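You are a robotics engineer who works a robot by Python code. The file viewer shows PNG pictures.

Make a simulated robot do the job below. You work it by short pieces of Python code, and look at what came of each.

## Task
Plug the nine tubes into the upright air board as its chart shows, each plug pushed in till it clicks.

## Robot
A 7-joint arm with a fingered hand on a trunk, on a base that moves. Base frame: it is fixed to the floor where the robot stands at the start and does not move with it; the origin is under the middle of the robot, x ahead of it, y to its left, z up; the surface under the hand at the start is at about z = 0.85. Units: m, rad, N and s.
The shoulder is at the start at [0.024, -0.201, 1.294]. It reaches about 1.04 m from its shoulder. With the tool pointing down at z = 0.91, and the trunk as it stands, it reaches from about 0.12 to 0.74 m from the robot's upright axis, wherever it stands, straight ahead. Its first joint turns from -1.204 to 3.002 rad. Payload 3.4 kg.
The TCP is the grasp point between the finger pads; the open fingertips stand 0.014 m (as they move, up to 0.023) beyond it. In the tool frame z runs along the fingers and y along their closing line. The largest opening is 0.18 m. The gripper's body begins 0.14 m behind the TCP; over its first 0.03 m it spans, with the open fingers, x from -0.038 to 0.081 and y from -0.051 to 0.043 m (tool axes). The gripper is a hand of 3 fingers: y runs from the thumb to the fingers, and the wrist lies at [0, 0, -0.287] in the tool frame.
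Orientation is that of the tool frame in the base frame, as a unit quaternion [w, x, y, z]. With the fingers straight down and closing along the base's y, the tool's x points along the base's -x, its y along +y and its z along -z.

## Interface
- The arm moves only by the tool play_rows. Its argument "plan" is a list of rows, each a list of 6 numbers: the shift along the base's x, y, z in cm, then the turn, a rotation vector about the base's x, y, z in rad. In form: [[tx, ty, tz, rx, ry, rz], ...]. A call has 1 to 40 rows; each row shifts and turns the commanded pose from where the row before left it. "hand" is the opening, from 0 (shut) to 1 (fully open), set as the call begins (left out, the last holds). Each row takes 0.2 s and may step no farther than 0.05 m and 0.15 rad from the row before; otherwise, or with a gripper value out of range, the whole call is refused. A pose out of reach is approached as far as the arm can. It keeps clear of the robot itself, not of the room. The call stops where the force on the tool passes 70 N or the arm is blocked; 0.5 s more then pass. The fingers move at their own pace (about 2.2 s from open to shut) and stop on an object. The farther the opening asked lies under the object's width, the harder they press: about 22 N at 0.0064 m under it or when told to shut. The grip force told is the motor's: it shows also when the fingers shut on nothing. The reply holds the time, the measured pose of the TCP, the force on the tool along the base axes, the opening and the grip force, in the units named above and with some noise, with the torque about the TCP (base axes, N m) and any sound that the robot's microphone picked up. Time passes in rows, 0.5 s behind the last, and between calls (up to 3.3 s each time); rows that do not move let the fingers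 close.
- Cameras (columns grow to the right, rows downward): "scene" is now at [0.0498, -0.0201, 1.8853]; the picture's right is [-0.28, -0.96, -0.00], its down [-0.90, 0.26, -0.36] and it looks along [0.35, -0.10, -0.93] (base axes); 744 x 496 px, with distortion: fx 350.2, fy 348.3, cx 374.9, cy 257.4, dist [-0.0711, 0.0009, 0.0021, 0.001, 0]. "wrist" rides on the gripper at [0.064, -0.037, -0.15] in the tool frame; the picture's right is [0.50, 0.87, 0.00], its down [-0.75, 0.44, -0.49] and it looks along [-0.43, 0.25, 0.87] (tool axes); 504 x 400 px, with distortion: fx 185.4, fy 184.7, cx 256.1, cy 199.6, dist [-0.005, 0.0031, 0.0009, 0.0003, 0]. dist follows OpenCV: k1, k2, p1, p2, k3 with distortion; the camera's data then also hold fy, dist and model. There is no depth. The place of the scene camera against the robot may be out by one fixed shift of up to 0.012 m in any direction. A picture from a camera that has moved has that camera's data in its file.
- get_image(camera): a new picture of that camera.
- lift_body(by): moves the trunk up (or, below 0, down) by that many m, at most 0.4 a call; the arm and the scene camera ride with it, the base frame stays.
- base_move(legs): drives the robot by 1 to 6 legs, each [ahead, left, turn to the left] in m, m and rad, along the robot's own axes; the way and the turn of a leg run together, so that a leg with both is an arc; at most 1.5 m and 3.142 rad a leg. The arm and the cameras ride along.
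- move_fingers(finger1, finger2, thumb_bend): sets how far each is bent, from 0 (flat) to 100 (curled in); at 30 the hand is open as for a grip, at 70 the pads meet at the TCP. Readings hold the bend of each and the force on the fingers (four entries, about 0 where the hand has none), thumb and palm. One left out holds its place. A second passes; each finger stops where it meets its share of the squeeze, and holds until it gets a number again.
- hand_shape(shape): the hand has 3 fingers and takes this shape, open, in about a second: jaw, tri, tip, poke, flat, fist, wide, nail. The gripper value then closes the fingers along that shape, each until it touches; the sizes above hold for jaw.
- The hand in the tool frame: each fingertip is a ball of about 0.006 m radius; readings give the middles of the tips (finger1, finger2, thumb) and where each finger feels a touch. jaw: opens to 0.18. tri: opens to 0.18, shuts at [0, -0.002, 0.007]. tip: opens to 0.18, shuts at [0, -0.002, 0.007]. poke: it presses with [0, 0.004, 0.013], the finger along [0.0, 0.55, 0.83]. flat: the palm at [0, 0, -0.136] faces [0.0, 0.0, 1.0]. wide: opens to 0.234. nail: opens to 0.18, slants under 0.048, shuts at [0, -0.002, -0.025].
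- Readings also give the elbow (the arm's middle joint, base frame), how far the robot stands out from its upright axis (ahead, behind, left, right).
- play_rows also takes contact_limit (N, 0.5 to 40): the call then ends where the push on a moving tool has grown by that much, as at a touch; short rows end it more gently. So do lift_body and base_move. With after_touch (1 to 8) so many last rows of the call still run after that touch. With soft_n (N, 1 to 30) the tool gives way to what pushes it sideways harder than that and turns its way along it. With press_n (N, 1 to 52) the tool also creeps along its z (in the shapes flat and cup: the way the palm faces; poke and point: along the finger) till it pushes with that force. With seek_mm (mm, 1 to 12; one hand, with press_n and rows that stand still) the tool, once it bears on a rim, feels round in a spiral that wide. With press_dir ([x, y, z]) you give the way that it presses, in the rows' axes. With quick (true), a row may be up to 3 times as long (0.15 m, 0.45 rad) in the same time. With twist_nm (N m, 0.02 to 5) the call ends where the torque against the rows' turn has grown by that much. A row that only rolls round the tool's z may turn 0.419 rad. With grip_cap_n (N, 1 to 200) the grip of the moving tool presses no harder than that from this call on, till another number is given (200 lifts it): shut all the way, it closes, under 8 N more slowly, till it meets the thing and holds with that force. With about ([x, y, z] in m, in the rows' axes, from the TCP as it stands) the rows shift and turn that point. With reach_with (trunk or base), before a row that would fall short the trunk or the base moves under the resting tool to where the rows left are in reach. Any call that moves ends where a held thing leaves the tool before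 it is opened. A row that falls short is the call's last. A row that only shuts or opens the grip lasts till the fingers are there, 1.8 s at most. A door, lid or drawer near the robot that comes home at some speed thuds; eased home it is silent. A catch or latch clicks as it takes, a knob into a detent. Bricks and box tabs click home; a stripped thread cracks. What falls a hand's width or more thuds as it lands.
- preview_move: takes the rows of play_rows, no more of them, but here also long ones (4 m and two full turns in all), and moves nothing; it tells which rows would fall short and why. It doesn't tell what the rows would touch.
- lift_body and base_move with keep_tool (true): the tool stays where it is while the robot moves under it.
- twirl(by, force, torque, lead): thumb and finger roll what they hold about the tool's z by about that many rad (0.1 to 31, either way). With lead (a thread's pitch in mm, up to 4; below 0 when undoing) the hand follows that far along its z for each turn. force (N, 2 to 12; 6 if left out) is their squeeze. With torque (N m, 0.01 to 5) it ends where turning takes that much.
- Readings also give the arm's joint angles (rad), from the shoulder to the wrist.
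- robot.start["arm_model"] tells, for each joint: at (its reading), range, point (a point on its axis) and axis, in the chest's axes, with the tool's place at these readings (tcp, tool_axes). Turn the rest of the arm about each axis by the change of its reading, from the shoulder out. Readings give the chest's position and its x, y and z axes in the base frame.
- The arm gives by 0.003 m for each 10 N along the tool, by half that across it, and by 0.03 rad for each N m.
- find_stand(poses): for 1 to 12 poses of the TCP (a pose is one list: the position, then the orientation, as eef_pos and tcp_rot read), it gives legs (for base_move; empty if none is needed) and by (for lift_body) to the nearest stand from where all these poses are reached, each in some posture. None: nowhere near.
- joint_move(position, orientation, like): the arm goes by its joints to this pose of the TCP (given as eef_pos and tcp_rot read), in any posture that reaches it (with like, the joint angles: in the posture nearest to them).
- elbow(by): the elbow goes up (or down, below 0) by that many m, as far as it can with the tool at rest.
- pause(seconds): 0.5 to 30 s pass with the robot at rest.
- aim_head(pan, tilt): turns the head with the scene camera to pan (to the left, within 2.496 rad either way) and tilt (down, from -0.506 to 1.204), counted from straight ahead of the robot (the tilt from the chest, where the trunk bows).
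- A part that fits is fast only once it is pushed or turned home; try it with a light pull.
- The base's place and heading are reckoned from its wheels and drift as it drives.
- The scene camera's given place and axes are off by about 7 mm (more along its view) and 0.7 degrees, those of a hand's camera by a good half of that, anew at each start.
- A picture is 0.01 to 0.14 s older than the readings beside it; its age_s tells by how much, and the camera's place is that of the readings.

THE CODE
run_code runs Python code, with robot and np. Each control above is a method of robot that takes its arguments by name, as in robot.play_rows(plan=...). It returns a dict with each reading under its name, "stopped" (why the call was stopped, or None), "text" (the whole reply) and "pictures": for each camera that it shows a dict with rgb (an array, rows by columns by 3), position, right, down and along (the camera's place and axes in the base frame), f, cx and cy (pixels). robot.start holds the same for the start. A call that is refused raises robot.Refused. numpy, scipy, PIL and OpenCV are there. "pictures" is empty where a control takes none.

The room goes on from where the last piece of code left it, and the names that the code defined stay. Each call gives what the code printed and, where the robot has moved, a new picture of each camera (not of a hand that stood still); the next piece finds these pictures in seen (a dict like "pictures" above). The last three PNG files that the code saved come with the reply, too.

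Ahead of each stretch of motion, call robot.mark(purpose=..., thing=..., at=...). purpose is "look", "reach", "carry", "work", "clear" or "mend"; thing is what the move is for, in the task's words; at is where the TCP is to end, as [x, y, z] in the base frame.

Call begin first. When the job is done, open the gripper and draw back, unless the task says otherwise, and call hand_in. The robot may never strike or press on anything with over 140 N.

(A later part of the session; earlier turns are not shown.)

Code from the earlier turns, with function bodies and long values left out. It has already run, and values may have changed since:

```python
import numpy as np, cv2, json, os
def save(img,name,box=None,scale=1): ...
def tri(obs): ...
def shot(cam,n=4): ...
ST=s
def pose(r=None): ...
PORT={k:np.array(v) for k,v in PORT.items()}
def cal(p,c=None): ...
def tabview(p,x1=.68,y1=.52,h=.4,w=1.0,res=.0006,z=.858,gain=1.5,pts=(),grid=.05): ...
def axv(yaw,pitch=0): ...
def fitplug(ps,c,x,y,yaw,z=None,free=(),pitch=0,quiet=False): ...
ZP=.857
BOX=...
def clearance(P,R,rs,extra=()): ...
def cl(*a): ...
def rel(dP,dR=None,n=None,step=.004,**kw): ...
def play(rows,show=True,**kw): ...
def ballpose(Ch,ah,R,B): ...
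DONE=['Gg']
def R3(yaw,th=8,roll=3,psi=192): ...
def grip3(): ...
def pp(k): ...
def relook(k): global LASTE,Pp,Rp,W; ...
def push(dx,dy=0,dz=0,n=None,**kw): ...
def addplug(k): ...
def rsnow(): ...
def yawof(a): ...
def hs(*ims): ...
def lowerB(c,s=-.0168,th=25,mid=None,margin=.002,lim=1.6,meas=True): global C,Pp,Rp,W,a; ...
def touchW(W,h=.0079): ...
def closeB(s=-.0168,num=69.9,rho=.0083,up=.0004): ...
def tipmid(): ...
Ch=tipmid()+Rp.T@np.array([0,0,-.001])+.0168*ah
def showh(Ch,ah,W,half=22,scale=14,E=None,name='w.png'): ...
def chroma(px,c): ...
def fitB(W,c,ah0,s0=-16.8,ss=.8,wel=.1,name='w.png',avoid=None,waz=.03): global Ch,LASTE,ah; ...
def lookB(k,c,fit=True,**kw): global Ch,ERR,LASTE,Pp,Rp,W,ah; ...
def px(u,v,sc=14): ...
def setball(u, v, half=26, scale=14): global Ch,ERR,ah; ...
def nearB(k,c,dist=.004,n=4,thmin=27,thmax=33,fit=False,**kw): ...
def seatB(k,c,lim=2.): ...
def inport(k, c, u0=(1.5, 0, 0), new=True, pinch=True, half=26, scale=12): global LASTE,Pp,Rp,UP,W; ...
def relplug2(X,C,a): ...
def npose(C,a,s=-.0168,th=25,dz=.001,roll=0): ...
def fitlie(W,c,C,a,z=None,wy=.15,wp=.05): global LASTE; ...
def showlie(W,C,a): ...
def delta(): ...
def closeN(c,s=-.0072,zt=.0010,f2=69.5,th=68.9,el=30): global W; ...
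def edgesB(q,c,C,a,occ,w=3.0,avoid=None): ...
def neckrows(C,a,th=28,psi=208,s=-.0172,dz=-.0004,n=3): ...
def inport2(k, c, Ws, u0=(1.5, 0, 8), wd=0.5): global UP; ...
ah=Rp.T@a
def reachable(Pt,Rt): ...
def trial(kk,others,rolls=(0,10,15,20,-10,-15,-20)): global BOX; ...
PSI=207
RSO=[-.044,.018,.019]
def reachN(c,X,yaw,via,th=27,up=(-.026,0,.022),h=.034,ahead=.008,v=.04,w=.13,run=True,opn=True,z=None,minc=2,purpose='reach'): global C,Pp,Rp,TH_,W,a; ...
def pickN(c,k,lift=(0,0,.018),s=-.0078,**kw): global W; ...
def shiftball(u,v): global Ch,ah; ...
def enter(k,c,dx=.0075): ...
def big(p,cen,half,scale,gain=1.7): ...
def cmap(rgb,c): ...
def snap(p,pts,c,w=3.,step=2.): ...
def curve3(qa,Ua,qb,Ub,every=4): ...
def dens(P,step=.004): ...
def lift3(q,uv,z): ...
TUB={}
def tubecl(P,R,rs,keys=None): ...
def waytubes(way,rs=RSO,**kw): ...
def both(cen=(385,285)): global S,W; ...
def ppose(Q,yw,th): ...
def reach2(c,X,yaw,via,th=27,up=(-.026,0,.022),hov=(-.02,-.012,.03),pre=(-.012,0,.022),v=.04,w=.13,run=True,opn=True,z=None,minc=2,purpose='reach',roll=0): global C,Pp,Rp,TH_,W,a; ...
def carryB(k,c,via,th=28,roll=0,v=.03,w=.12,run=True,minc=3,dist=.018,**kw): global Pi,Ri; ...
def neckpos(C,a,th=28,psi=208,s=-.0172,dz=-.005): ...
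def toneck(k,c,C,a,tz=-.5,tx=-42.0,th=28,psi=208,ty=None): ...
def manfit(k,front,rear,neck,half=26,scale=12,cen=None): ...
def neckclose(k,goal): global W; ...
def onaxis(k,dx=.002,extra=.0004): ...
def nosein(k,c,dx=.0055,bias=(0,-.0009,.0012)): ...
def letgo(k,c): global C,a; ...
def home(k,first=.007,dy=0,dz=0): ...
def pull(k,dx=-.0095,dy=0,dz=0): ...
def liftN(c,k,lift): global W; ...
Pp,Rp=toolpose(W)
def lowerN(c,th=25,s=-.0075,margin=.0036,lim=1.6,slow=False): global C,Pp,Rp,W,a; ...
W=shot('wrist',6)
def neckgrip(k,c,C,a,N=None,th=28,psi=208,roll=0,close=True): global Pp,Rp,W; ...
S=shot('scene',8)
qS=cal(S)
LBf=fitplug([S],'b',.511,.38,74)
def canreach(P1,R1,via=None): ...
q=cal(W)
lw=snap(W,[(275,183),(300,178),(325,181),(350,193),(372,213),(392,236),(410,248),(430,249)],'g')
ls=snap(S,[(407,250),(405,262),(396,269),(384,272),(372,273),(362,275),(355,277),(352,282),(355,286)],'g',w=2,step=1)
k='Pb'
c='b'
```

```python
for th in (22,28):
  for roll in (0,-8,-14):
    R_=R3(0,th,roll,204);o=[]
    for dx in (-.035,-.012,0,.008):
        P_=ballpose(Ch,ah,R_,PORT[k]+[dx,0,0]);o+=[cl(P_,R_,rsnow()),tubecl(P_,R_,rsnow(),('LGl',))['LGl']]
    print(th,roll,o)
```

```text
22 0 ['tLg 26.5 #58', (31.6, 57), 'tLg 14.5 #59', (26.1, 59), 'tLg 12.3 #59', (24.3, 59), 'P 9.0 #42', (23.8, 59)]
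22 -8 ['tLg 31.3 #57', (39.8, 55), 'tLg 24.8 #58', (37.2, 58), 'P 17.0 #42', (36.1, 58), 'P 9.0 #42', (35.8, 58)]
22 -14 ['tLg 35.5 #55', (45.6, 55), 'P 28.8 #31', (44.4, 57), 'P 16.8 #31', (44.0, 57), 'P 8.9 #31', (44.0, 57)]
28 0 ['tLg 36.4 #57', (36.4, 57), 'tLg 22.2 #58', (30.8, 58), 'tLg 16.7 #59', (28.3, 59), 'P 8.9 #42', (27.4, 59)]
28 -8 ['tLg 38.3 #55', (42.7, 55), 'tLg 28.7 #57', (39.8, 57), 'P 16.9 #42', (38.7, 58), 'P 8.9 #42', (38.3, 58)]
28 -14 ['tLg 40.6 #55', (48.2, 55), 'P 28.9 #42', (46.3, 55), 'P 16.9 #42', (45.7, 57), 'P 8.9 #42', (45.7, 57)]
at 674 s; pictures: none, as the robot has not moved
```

```python
carryB(k,c,[((.475,.375,.92),.25),((.48,.325,.965),.7)],th=23,s0=-6.5,ss=.4,wel=.06,dist=.014,v=.028)
```

```text
way: 14 rows, least clearance tLg 7.9 #58 at row 13 | every row is in reach
  tubes {'LGl': (19.0, 58, 13)}
at hole tLg 12.5 #59 home P 7.0 #42 sight [ 0.7   0.27 -0.66]
  F 0.0 7.6 7.7 tips [[-38.6, -21.9, -70.0], [-7.9, 1.9, 7.6], [-0.4, -16.8, 6.3]] touch [None, [-6.2, -1.6, 7.2], [-0.9, -13.3, 6.7]] ft [0.3, 0.5, 0.1] t 677.7  []
[1.203, -0.124, -1.222, 1.23, 0.684, -1.644, -0.824]
portfit n 38 r 9.34 rms 0.21
fixcam ['Pb'] [-0.07  0.87  0.25  0.07 -0.01  0.07] res px 0.00
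inhand az 199.5 el 24.5 pinch at [-6.1  0.9  0.2] ball [-25.4 -16.1  17.9] n 25 rms 0.26
ball-port [-14.3  -2.3   7.7] plug yaw 4.6 pitch -1.5
at 678 s; pictures: scene, wrist, w.png
```

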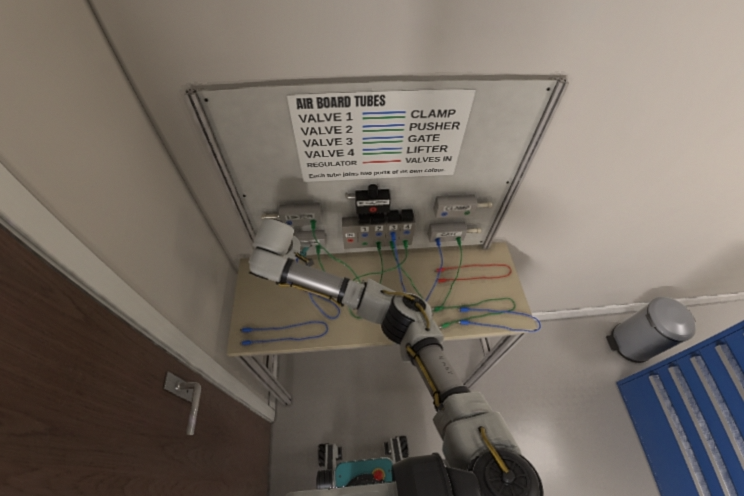

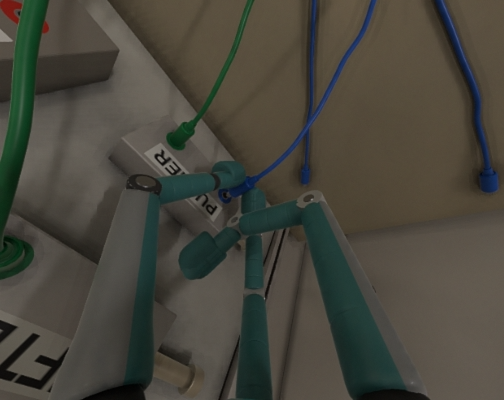

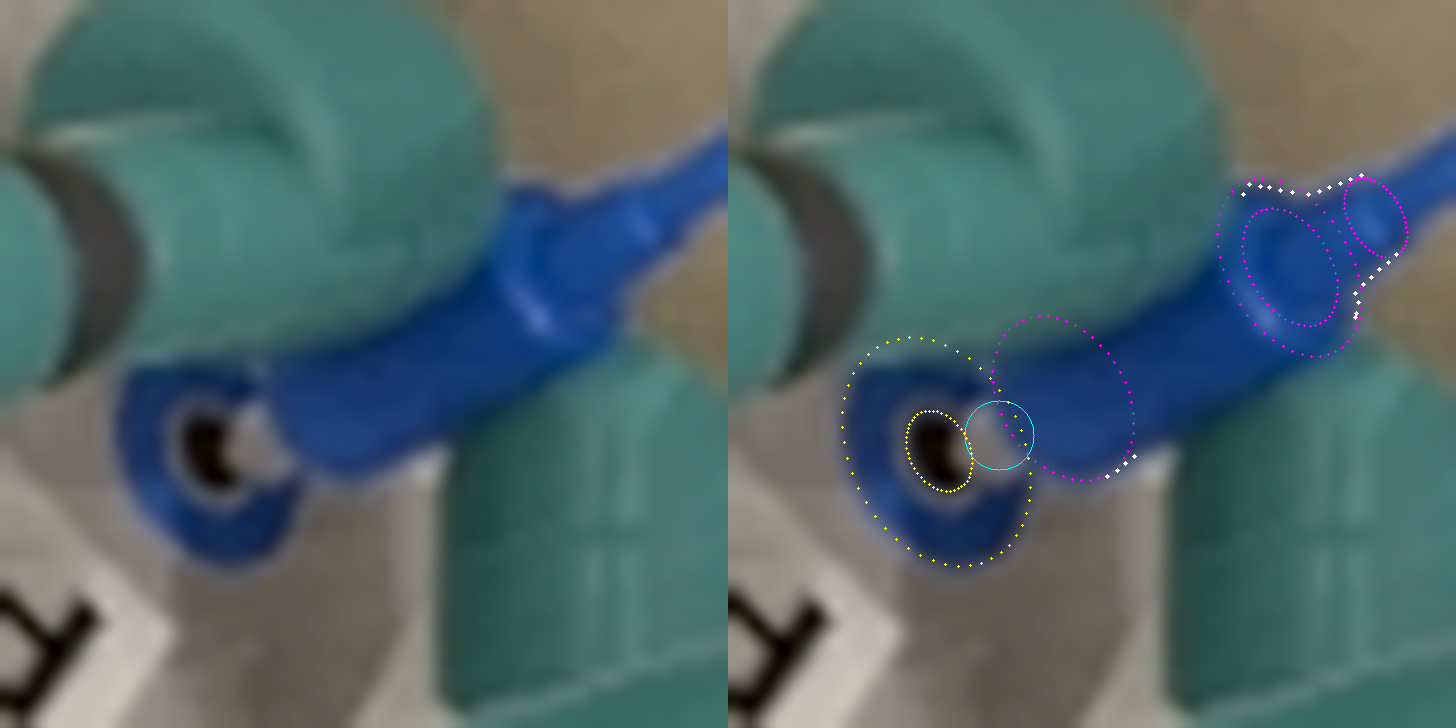

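```python
setball(259,444);nearB(k,c,thmin=22,thmax=33,n=3);pp(k)
```

```text
setball: shift [-0.9 -0.5 -0.4] ball-port [-13.5  -2.4   8.5] yaw 4.3 pitch 0.2
move [ 9.5  4.1 -5.7] tilt 22.9 clear 5 mm in P 13.4 #30
  F 0.1 7.6 7.8 tips [[-38.6, -21.9, -70.0], [-7.9, 1.9, 7.6], [-0.4, -16.8, 6.3]] touch [None, [-5.9, -2.2, 6.8], [-0.8, -12.5, 7.0]] ft [-0.1, 0.8, 1.0] t 678.8  []
portfit n 39 r 9.27 rms 0.19
fixcam ['Pb'] [-0.03  0.9   0.24  0.06 -0.02  0.06] res px 0.00
ball-port [-4.4 -0.2  2.5] plug yaw -0.1 pitch -0.0
  port - pinch [31.2 -0.8 -2.7] tilt 22.8
at 679 s; pictures: scene, wrist, w.png
```

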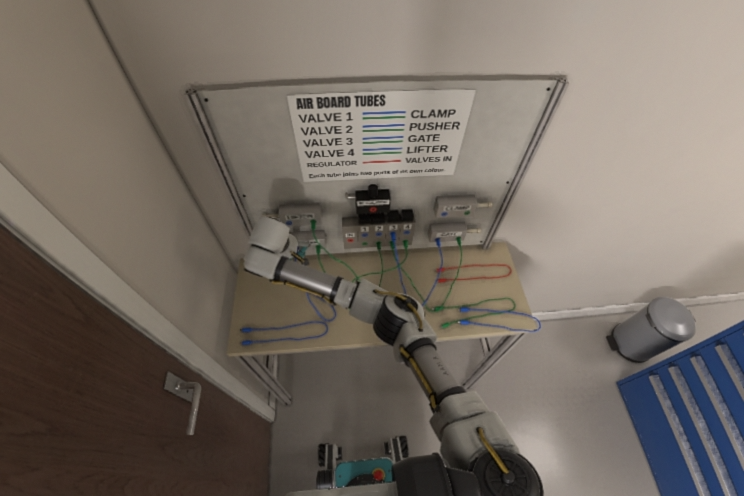

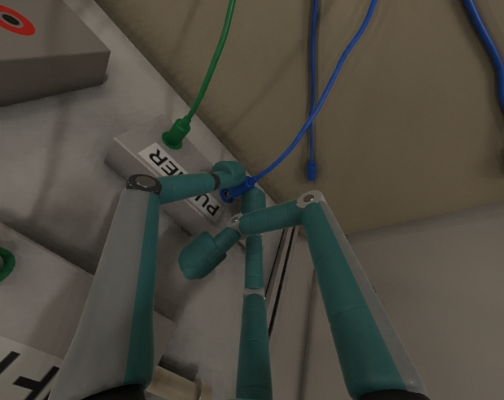

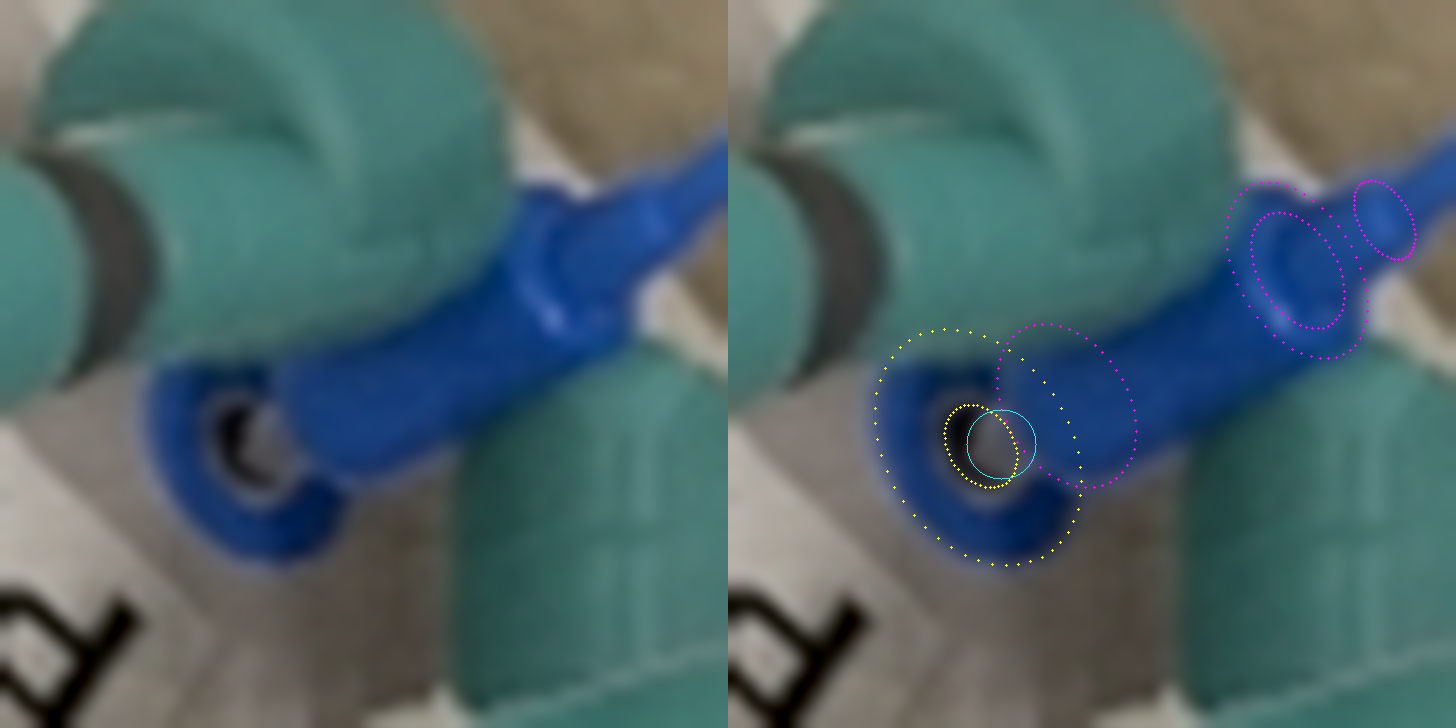

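```python
v=nosein(k,c,dx=.0058,bias=(0,-.0006,.0014))
```

```text
nose in [ 2.8  0.2 -2.5]
  F 0.0 7.8 8.4 tips [[-38.6, -21.9, -70.0], [-6.0, 1.9, 5.7], [-0.4, -16.8, 6.3]] touch [None, [-4.4, -1.4, 6.4], [-0.9, -12.9, 7.6]] ft [-3.2, -0.73, -0.14] t 680.5  []
  contact offset: forward -0.2 down 1.2 | tips apart 19.5 touches apart 12.1
in port: dep 0.7 yaw 1.8 pitch -2.0 n 21 tips rel [[-6.1, 10.6, 1.0], [-5.5, -8.9, 1.5]] pinch [-5.9, 0.9, 0.1]
  port - pinch [24.7 -0.1 -1. ] tilt 22.7
at 681 s; pictures: scene, wrist, w.png
```

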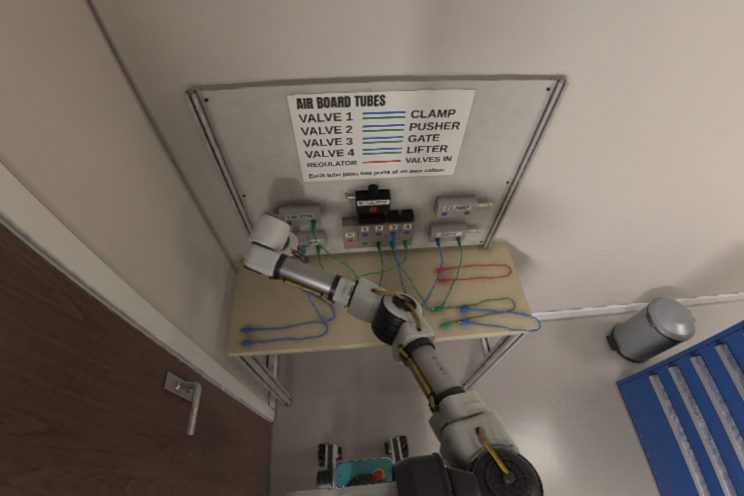

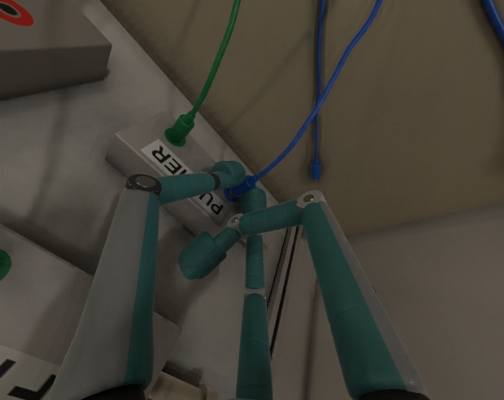

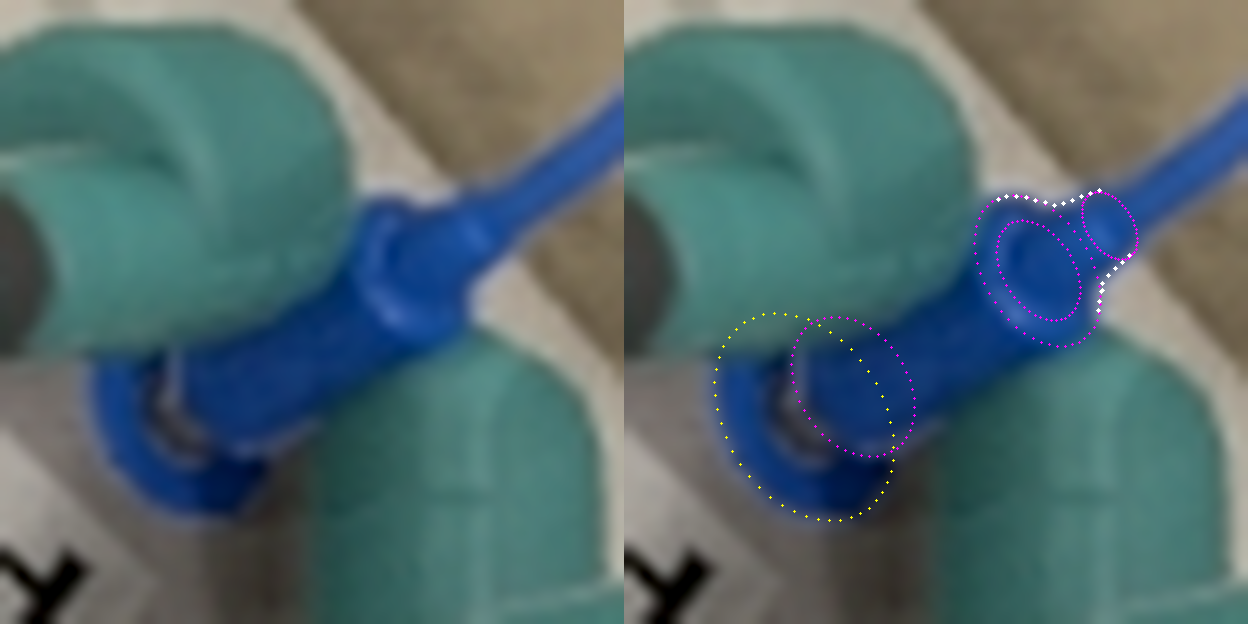

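```python
push(.0036,.0003,.0002);delta()
r=inport(k,c,(1.2,0,0),wd=.3);pp(k)
```

```text
F 0.1 7.9 9.1 tips [[-38.6, -21.9, -70.0], [-4.6, 2.1, 6.1], [-0.4, -16.8, 6.3]] touch [None, [-4.9, -0.7, 7.0], [-1.3, -13.0, 8.1]] ft [-5.09, -1.95, -0.09] t 681.4  []
  contact offset: forward 0.9 down 1.1 | tips apart 19.4 touches apart 12.9
in port: dep 3.3 yaw 3.7 pitch -1.8 n 22 tips rel [[-5.6, 10.5, 0.3], [-4.6, -8.8, 1.7]] pinch [-4.2, 1.4, -0.1]
  port - pinch [20.4  0.1 -0.7] tilt 22.7
at 681 s; pictures: scene, wrist, w.png
```

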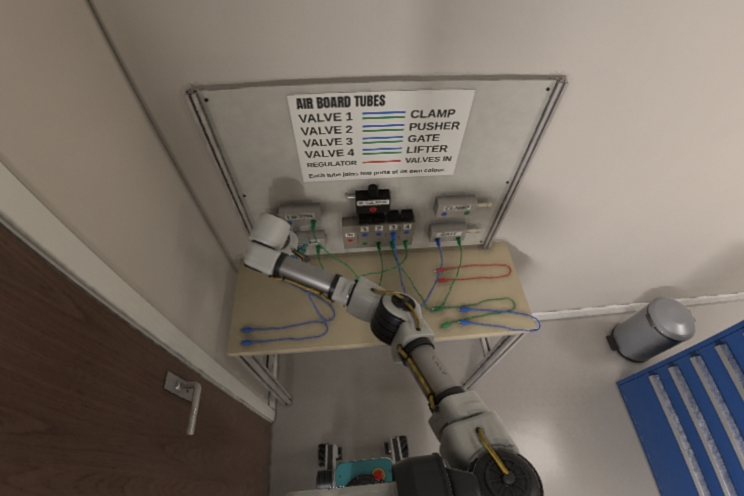

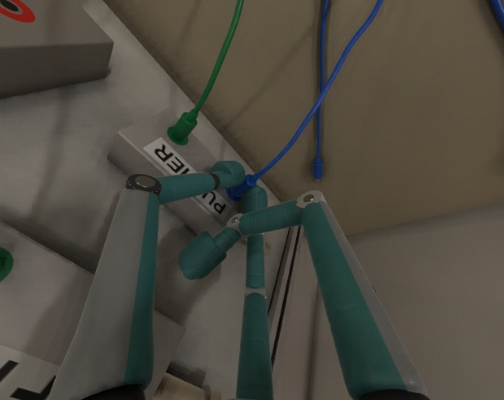

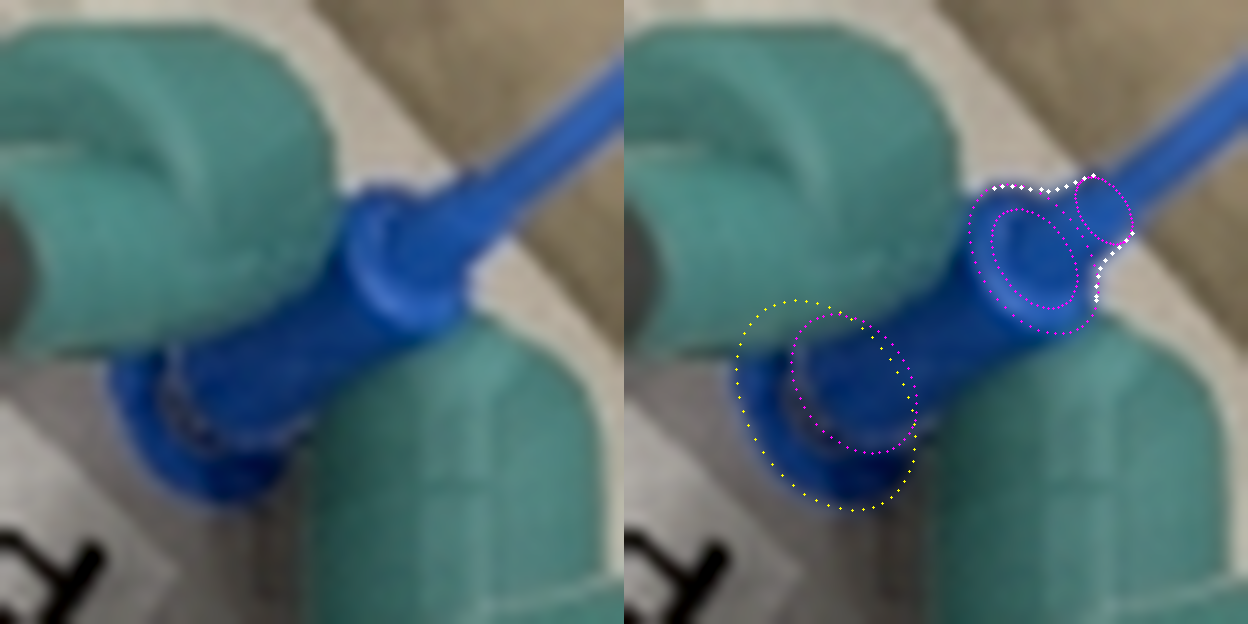

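```python
push(.0014,.0004,-.0038,n=3);delta()
r=inport(k,c,(2.8,2,4),wd=.3);pp(k);print(UP)
```

```text
F 0.0 7.9 9.5 tips [[-38.6, -21.9, -70.0], [-4.5, 2.2, 5.5], [-0.4, -16.8, 6.3]] touch [None, [-3.0, -1.2, 6.1], [-0.5, -14.0, 7.2]] ft [-6.49, -2.08, 0.72] t 682.7  []
  contact offset: forward -0.2 down 0.9 | tips apart 19.5 touches apart 13.1
in port: dep 2.5 yaw 4.8 pitch 3.1 n 24 tips rel [[-4.7, 11.0, 0.6], [-3.6, -8.4, 1.4]] pinch [-4.5, 0.7, 0.1]
  port - pinch [21.4  1.3  1.2] tilt 22.8
[2.5495 4.7658 3.0809]
at 683 s; pictures: scene, wrist, w.png
```

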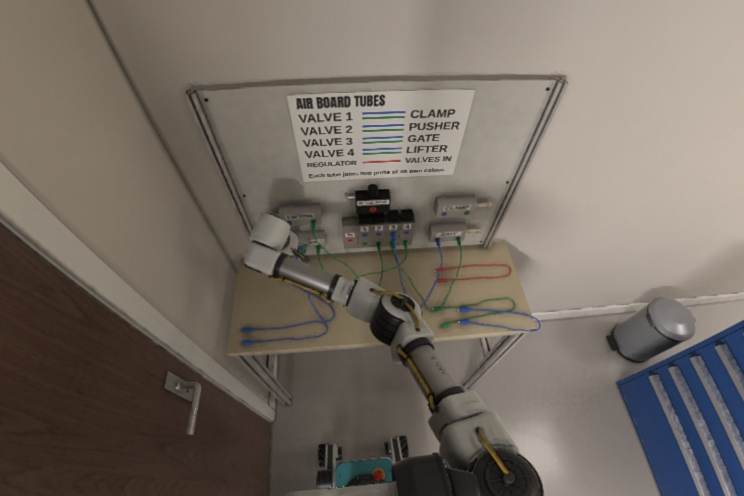

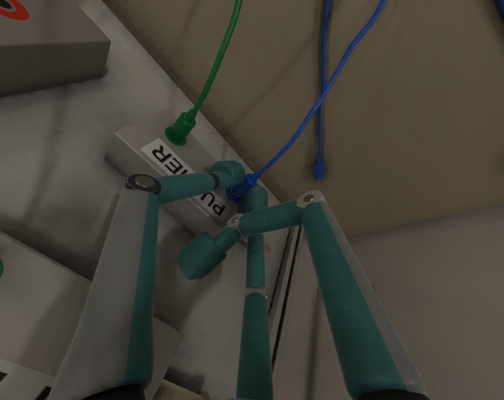

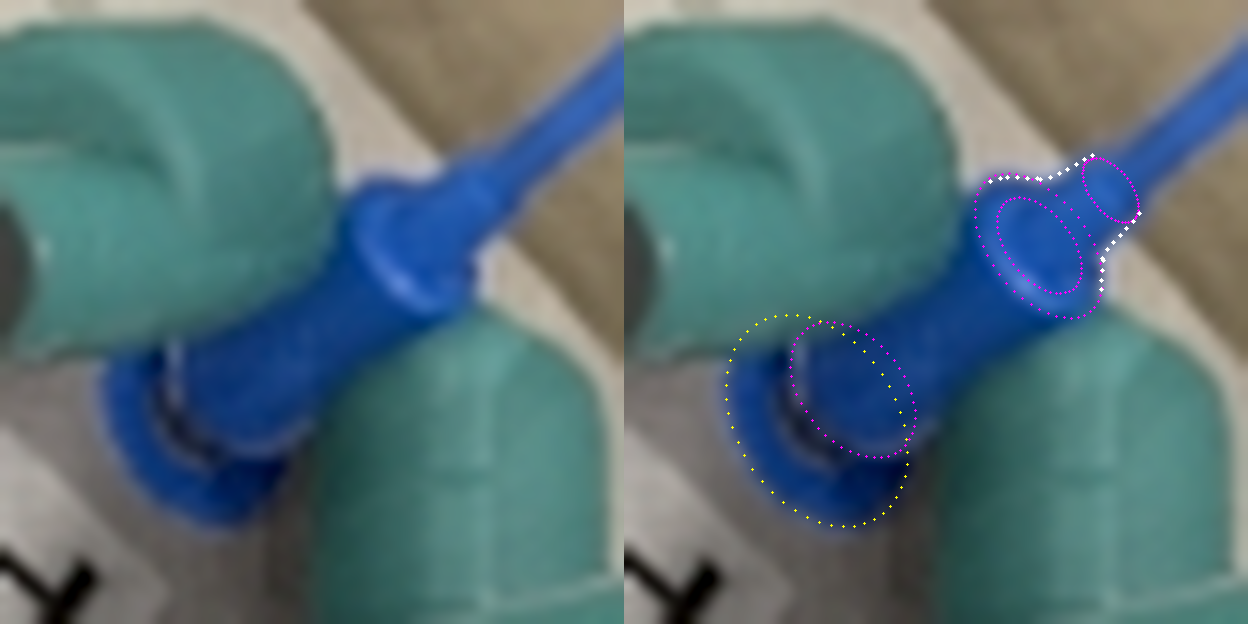

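```python
letgo(k,c)
```

```text
F 0.0 0.0 0.4 tips [[-38.6, -21.9, -70.0], [-11.7, 6.9, 6.4], [0.0, -17.1, 5.8]] touch [None, None, [-2.6, -11.5, 6.9]] ft [-1.34, -1.28, 0.49] t 684.0  []
in port: dep 2.5 yaw -1.3 pitch 5.8 n 42 tips rel [[0.6, 15.9, 1.7], [-1.6, -10.7, 2.2]] 
tool-port [-26.6   5.9   2.7] neck [-41.7   0.9   1.2]
at 684 s; pictures: scene, wrist, w.png
```

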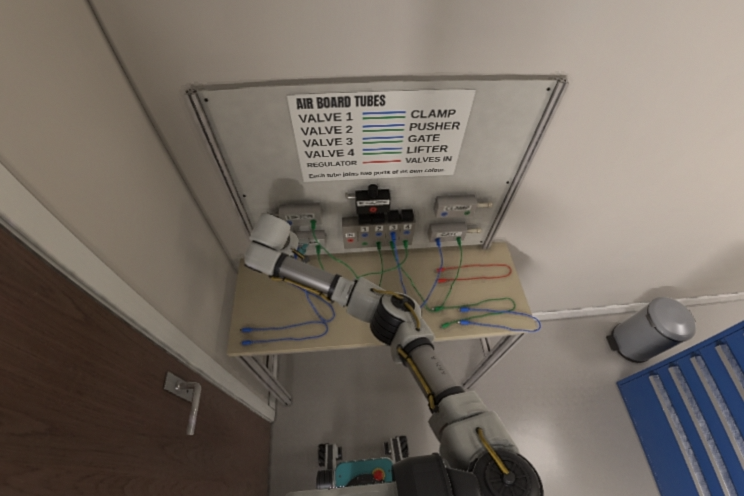

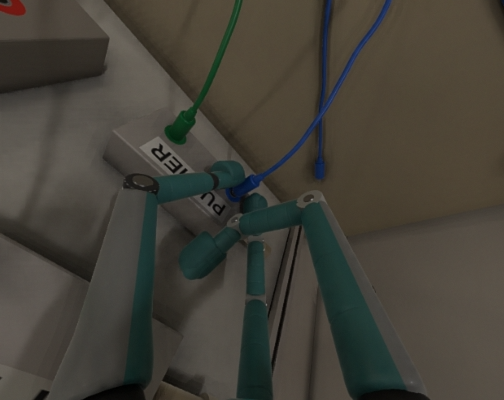

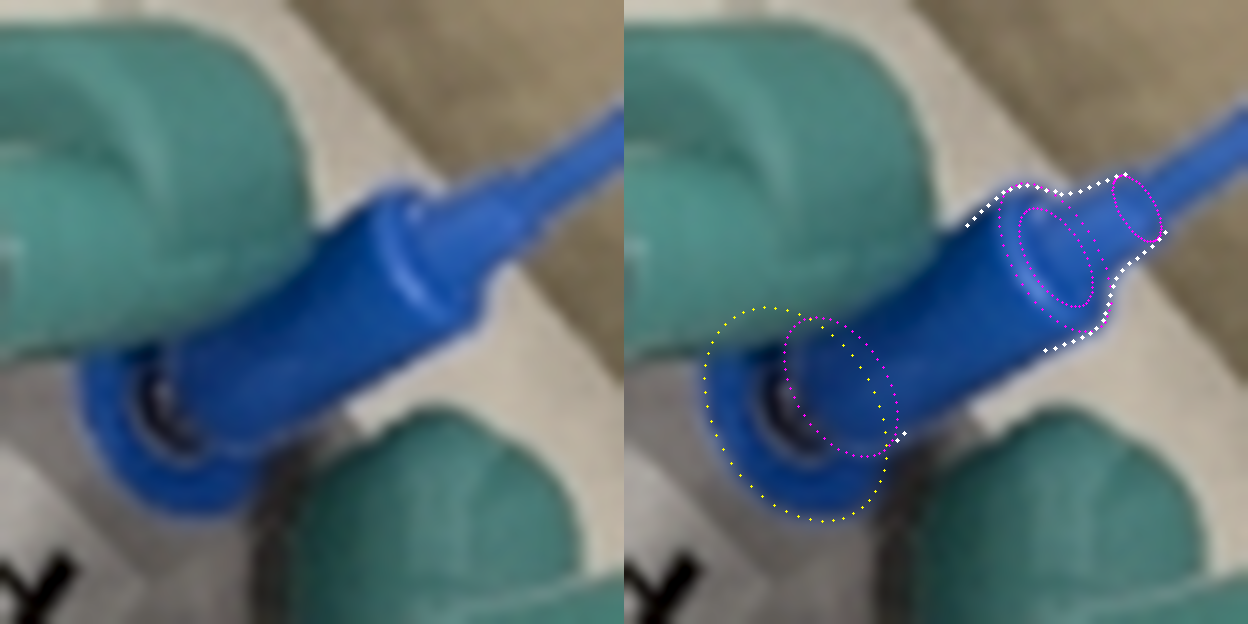

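```python
play(rel([0,-.0028,0],n=1)+[[0]*6],show=False);grip3()
C,a=inport(k,c,(2.4,1,6),wd=2)
if max(ST['finger forces'][1],ST['finger forces'][4])<.35:
    ok=neckgrip(k,c,C,a);print(ok)
    if ok: v=onaxis(k)
```

```text
F 0.0 0.0 0.1 tips [[-38.6, -21.9, -70.0], [-12.4, 7.6, 6.9], [0.0, -17.1, 5.8]] touch [None, None, None] ft [0.7, 0.1, 0.2] t 685.1  []
in port: dep 2.5 yaw -1.7 pitch 5.5 n 39 tips rel [[1.4, 13.6, 0.6], [-1.1, -13.9, 1.5]] 
  neck [-34.    1.1  -3.5] goal [-34.1   1.4  -5.1] move [-15.4  -0.6  -1.3] [-1.8 -5.2  7.5] tLg 15.6 #59
    tips [[-6.0, 13.3, 1.2], [-7.5, -14.3, 2.1]]
    tips [[-12.9, 13.1, 1.2], [-13.0, -14.5, 2.2]]
    tips [[-15.8, 13.0, 0.9], [-14.8, -14.6, 2.1]]
  F 0.1 0.0 0.0 tips [[-38.6, -21.9, -70.0], [-12.9, 8.3, 8.0], [0.4, -15.8, 8.0]] touch [None, None, None] ft [1.2, 0.2, 0.2] t 686.2  []
  off [ 0.3 -0.4 -0.6]
  F 0.0 7.3 7.2 tips [[-38.6, -21.9, -70.0], [-7.4, 5.2, 8.4], [-0.4, -7.0, 7.1]] touch [None, [-5.0, 0.5, 7.4], [-2.2, -3.6, 7.9]] ft [0.67, -0.18, 0.42] t 687.4  []
  port - pinch [34.  -2.4  5.2] tilt 28.0
tool-port [-41.1   2.1  -0.2]
True
  F 0.0 8.0 7.1 tips [[-38.6, -21.9, -70.0], [-6.5, 5.9, 8.0], [-0.5, -5.3, 7.2]] touch [None, [-4.3, 2.5, 8.1], [-1.6, -2.9, 7.8]] ft [-0.84, 0.3, -0.2] t 688.5  []
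  port - pinch [35.1 -1.3 -0.2] tilt 27.9
tool-port [-41.2   0.1   6. ]
at 689 s; pictures: scene, wrist, w.png
```

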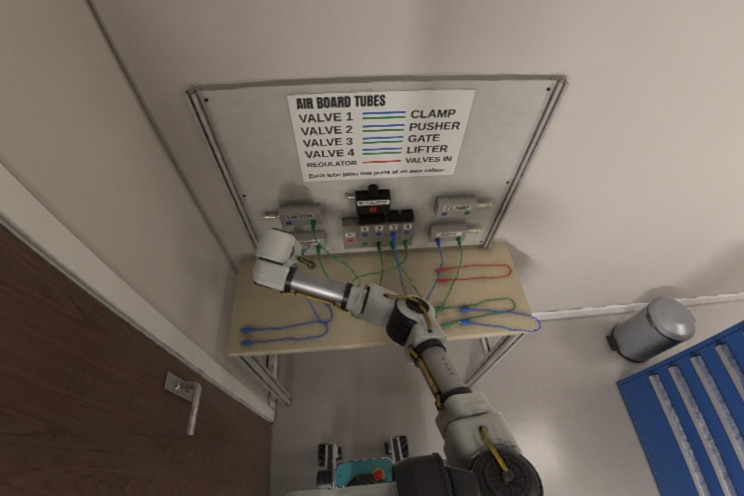

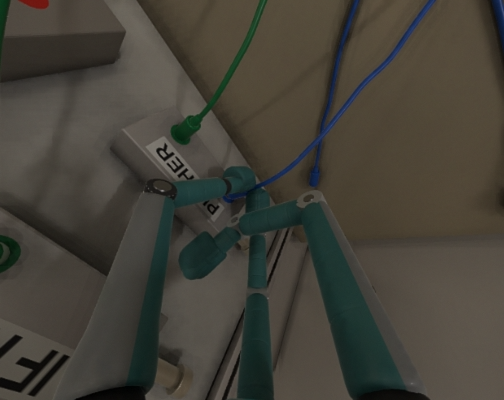

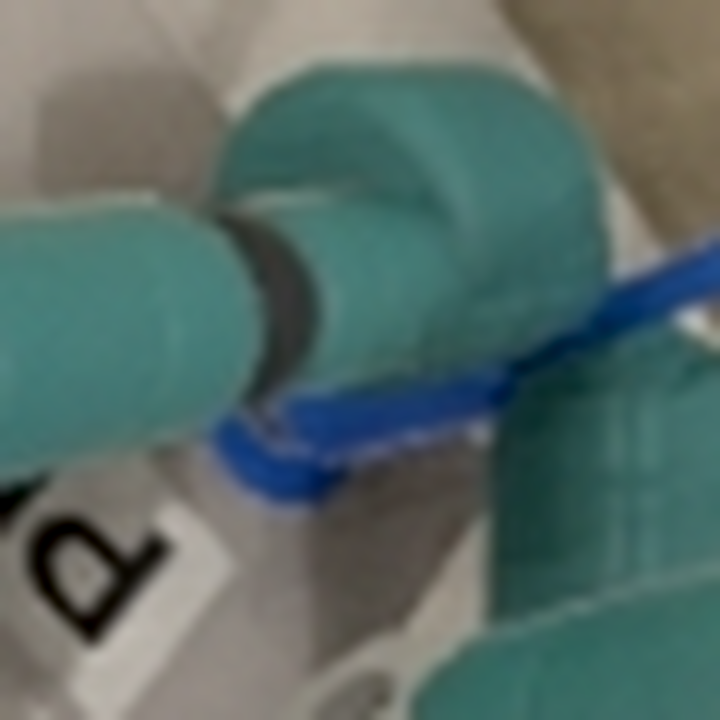

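```python
def home(k,first=.007,dy=0,dz=0):
    h=push(first,dy,dz)
    v=relook(k);print('tool-port',((Pp-PORT[k])*1e3).round(1),h)
    F=ST['finger forces']
    if not h and v is not None and abs(v[2])<.003 and abs(v[1])<.0035 and min(F[1],F[4])>4:
        off=np.hypot(v[1],v[2]);dx=.0045 if off<.0015 else .0025
        h=push(dx,v[1]*.9,v[2]*.6,n=2 if dx<.003 else 3);v=relook(k);print('tool-port',((Pp-PORT[k])*1e3).round(1),h)
    return h
h=home(k,.008,0,0)
```

```text
['heard: snap']
  F 0.0 7.6 8.6 tips [[-38.6, -21.9, -70.0], [-5.9, 3.6, 8.6], [-0.2, -9.8, 9.9]] touch [None, [-5.9, -1.1, 12.8], [-2.0, -7.8, 11.4]] ft [-10.47, -0.47, -0.14] t 690.0  ['heard: snap']
  port - pinch [26.3  1.1  3.1] tilt 27.7
tool-port [-36.8   1.    5. ] True
at 690 s; pictures: scene, wrist, w.png
```

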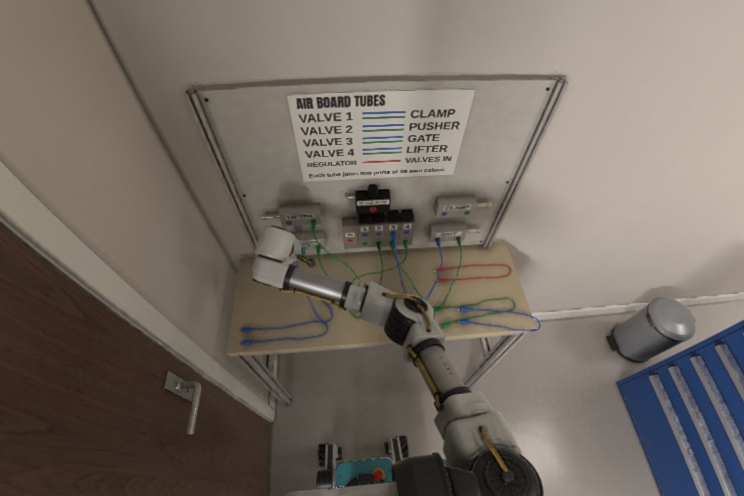

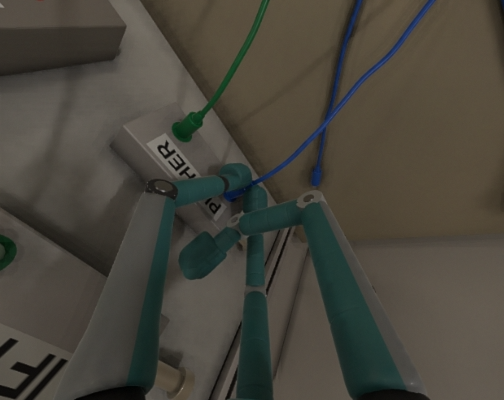

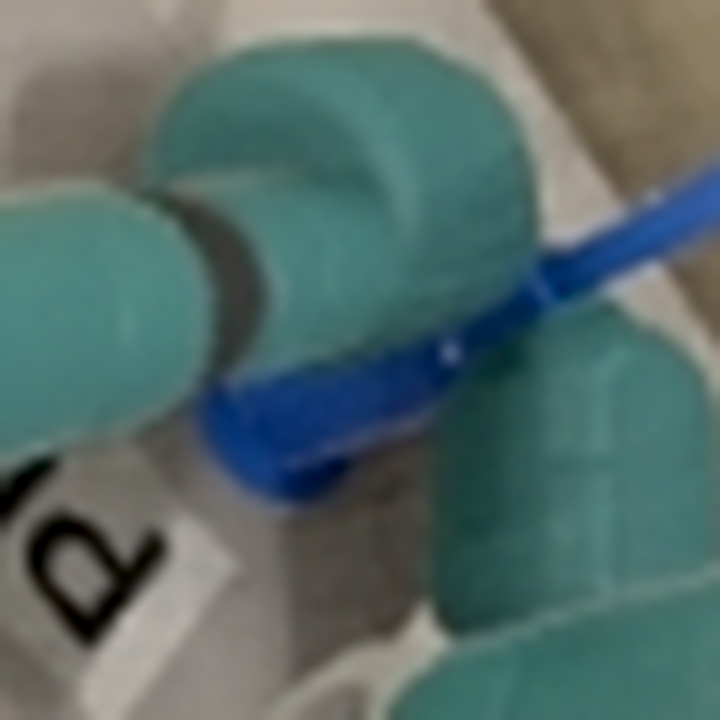

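```python
pull(k,-.009,-.0008,0)
S=shot('scene',8);qS=cal(S)
LBb=fitplug([W],'b',.55,.367,60)
save(hs(tabview(cal(W),x1=.62,y1=.50,h=.32,w=.36,res=.0005,gain=1.8,grid=.02),tabview(qS,x1=.62,y1=.50,h=.32,w=.44,res=.0005,gain=1.6,grid=.02)),'t.png')
```

```text
F 0.0 0.0 0.0 tips [[-38.6, -21.9, -70.0], [-5.2, 4.5, 7.8], [0.2, -5.4, 7.4]] touch [None, None, None] ft [0.32, 0.02, 0.59] t 691.5  []
[-1.3, 0.2, 1.0]
[-41.5  -0.6   5.4]
plug {'x': 553.2, 'y': 366.4, 'yaw': 59.6} rms 0.06 358
at 691 s; pictures: scene, wrist, w.png, t.png
```

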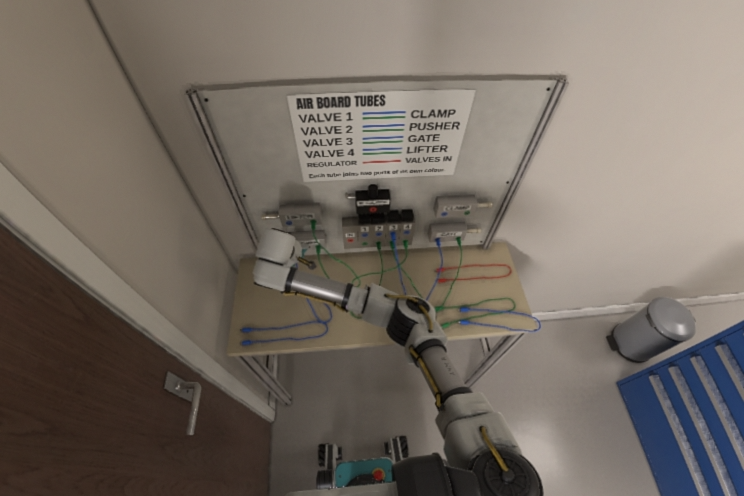

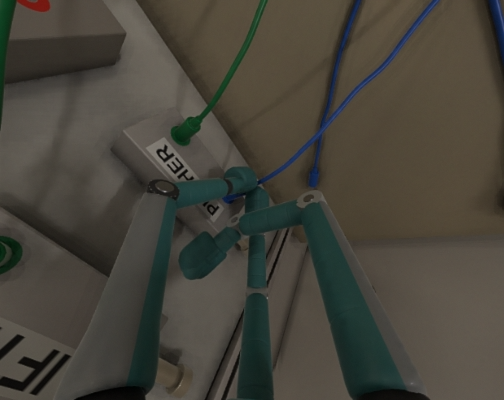

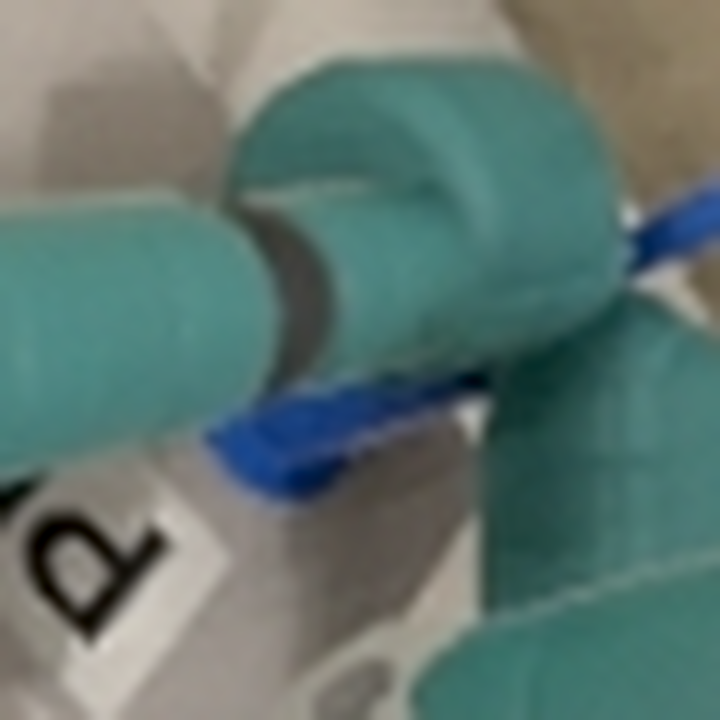

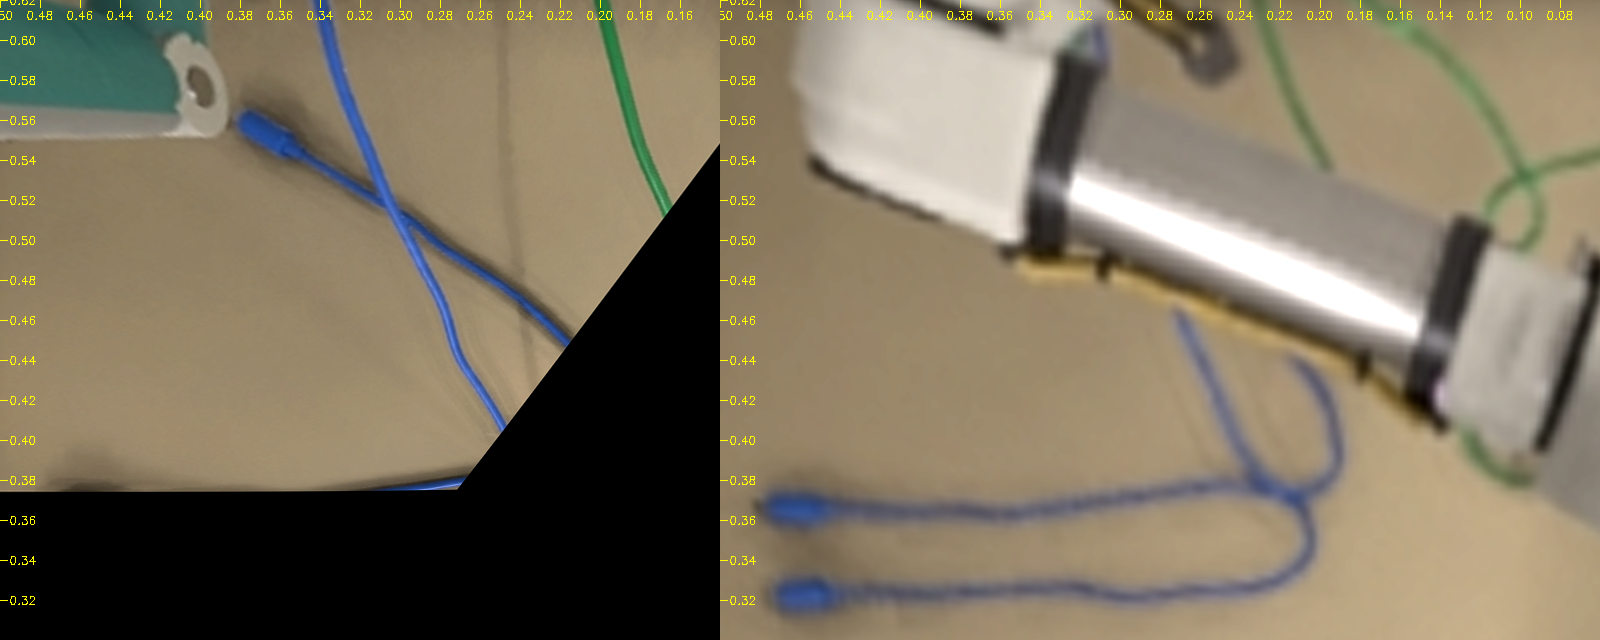

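```python
DONE.append(k);addplug(k)
TUB['LBl']=dens([(.556,.291,.975),(.52,.288,.968),(.48,.277,.945),(.44,.26,.91),(.40,.24,.875),(.375,.215,.858)])
P,R=pose();Rm=R3(30,25,0,PSI)
for dy in (.12,.18,.24):
    o=np.array([0,dy,0]);res=[]
    for nm,X,yw in (('RGb',(.394,-.21),90),('RGb2',(.44,-.28),85),('RGf',(.332,-.175),108),('RBb',(.381,-.247),95),('RBf',(.336,-.24),90),('red',(.46,-.33),90)):
        P_,R_=npose(np.array([*X,ZP]),axv(yw),s=-.007,th=29);t=canreach(P_+o,R_,(np.array([.42,-.1,1.05])+o,Rm));res.append((nm,'ok' if 'every row' in t else t[18:90]))
    for kk in ('Cg','Cb','1g','1b','Ir','Rr'):
        R_=R3(0,29,0,205);P_=PORT[kk]+[-.03,0,.005];t=canreach(P_+o,R_,(np.array([.42,-.1,1.05])+o,Rm));res.append((kk,'ok' if 'every row' in t else t[18:90]))
    print(dy,res)
print(ST['text'][-900:])
save(tabview(qS,x1=.62,y1=-.04,h=.40,w=.56,res=.0004,gain=1.5,grid=.02),'t.png')
```

```text
0.12 [('RGb', 'ok'), ('RGb2', 'row 16 (row 16: joint 7 at its end (1 is at the shoulder); short by 0.02'), ('RGf', 'row 16 (row 16: joint 7 at its end (1 is at the shoulder); short by 0.02'), ('RBb', 'row 16 (row 16: joint 7 at its end (1 is at the shoulder); short by 0.02'), ('RBf', 'ok'), ('red', 'row 15, 16 (row 15: joint 7 at its end (1 is at the shoulder); short by '), ('Cg', 'ok'), ('Cb', 'ok'), ('1g', 'ok'), ('1b', 'ok'), ('Ir', 'ok'), ('Rr', 'ok')]
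0.18 [('RGb', 'ok'), ('RGb2', 'ok'), ('RGf', 'row 16 (row 16: joint 7 at its end (1 is at the shoulder); short by 0.00'), ('RBb', 'row 16 (row 16: joint 7 at its end (1 is at the shoulder); short by 0.00'), ('RBf', 'ok'), ('red', 'row 16 (row 16: joint 7 at its end (1 is at the shoulder); short by 0.03'), ('Cg', 'ok'), ('Cb', 'ok'), ('1g', 'ok'), ('1b', 'ok'), ('Ir', 'ok'), ('Rr', 'ok')]
0.24 [('RGb', 'ok'), ('RGb2', 'ok'), ('RGf', 'ok'), ('RBb', 'ok'), ('RBf', 'ok'), ('red', 'row 16 (row 16: joint 7 at its end (1 is at the shoulder); short by 0.01'), ('Cg', 'ok'), ('Cb', 'ok'), ('1g', 'ok'), ('1b', 'ok'), ('Ir', 'ok'), ('Rr', 'ok')]
t: 691.5
eef_pos: [0.5501, 0.2894, 0.9803]
tcp_rot: [0.234, -0.234, 0.942, -0.058]
ft_force: [-1.3, 0.2, 1.0]
mean force: [0.32, 0.02, 0.59]
moment: [0.01, 0.03, 0.02]
finger_gap: 0.0723
grip_force: 0.0
shape: fingers
bend: [100.0, 69.0, 70.0]
finger forces: [0.0, 0.0, 0.0, 0.0, 0.0, 0.0]
fingertips: [[-0.0386, -0.0219, -0.07], [-0.0052, 0.0045, 0.0078], [0.0002, -0.0054, 0.0074]]
joint angles: [1.178, -0.093, -1.269, 1.283, 0.609, -1.595, -0.838]
elbow: [0.2244, -0.016, 1.1599]
joints allow a turn about the tool's z of: [4.189, -2.443]
trunk travel left (down, up): [-0.404, 0.138]
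robot x, y, heading: [-0.1542, 0.1208, 0.002]
stands out: [0.721, 0.278, 0.264, 0.266]
chest position: [-0.1463, 0.1186, 1.2984]
chest axes: [[0.9999, 0.0015, -0.0167], [-0.0015, 1.0, 0.001], [0.0167, -0.001, 0.9999]]
head pan, tilt: [-0.099, 0.979]
at 691 s; pictures: scene, wrist, t.png
```

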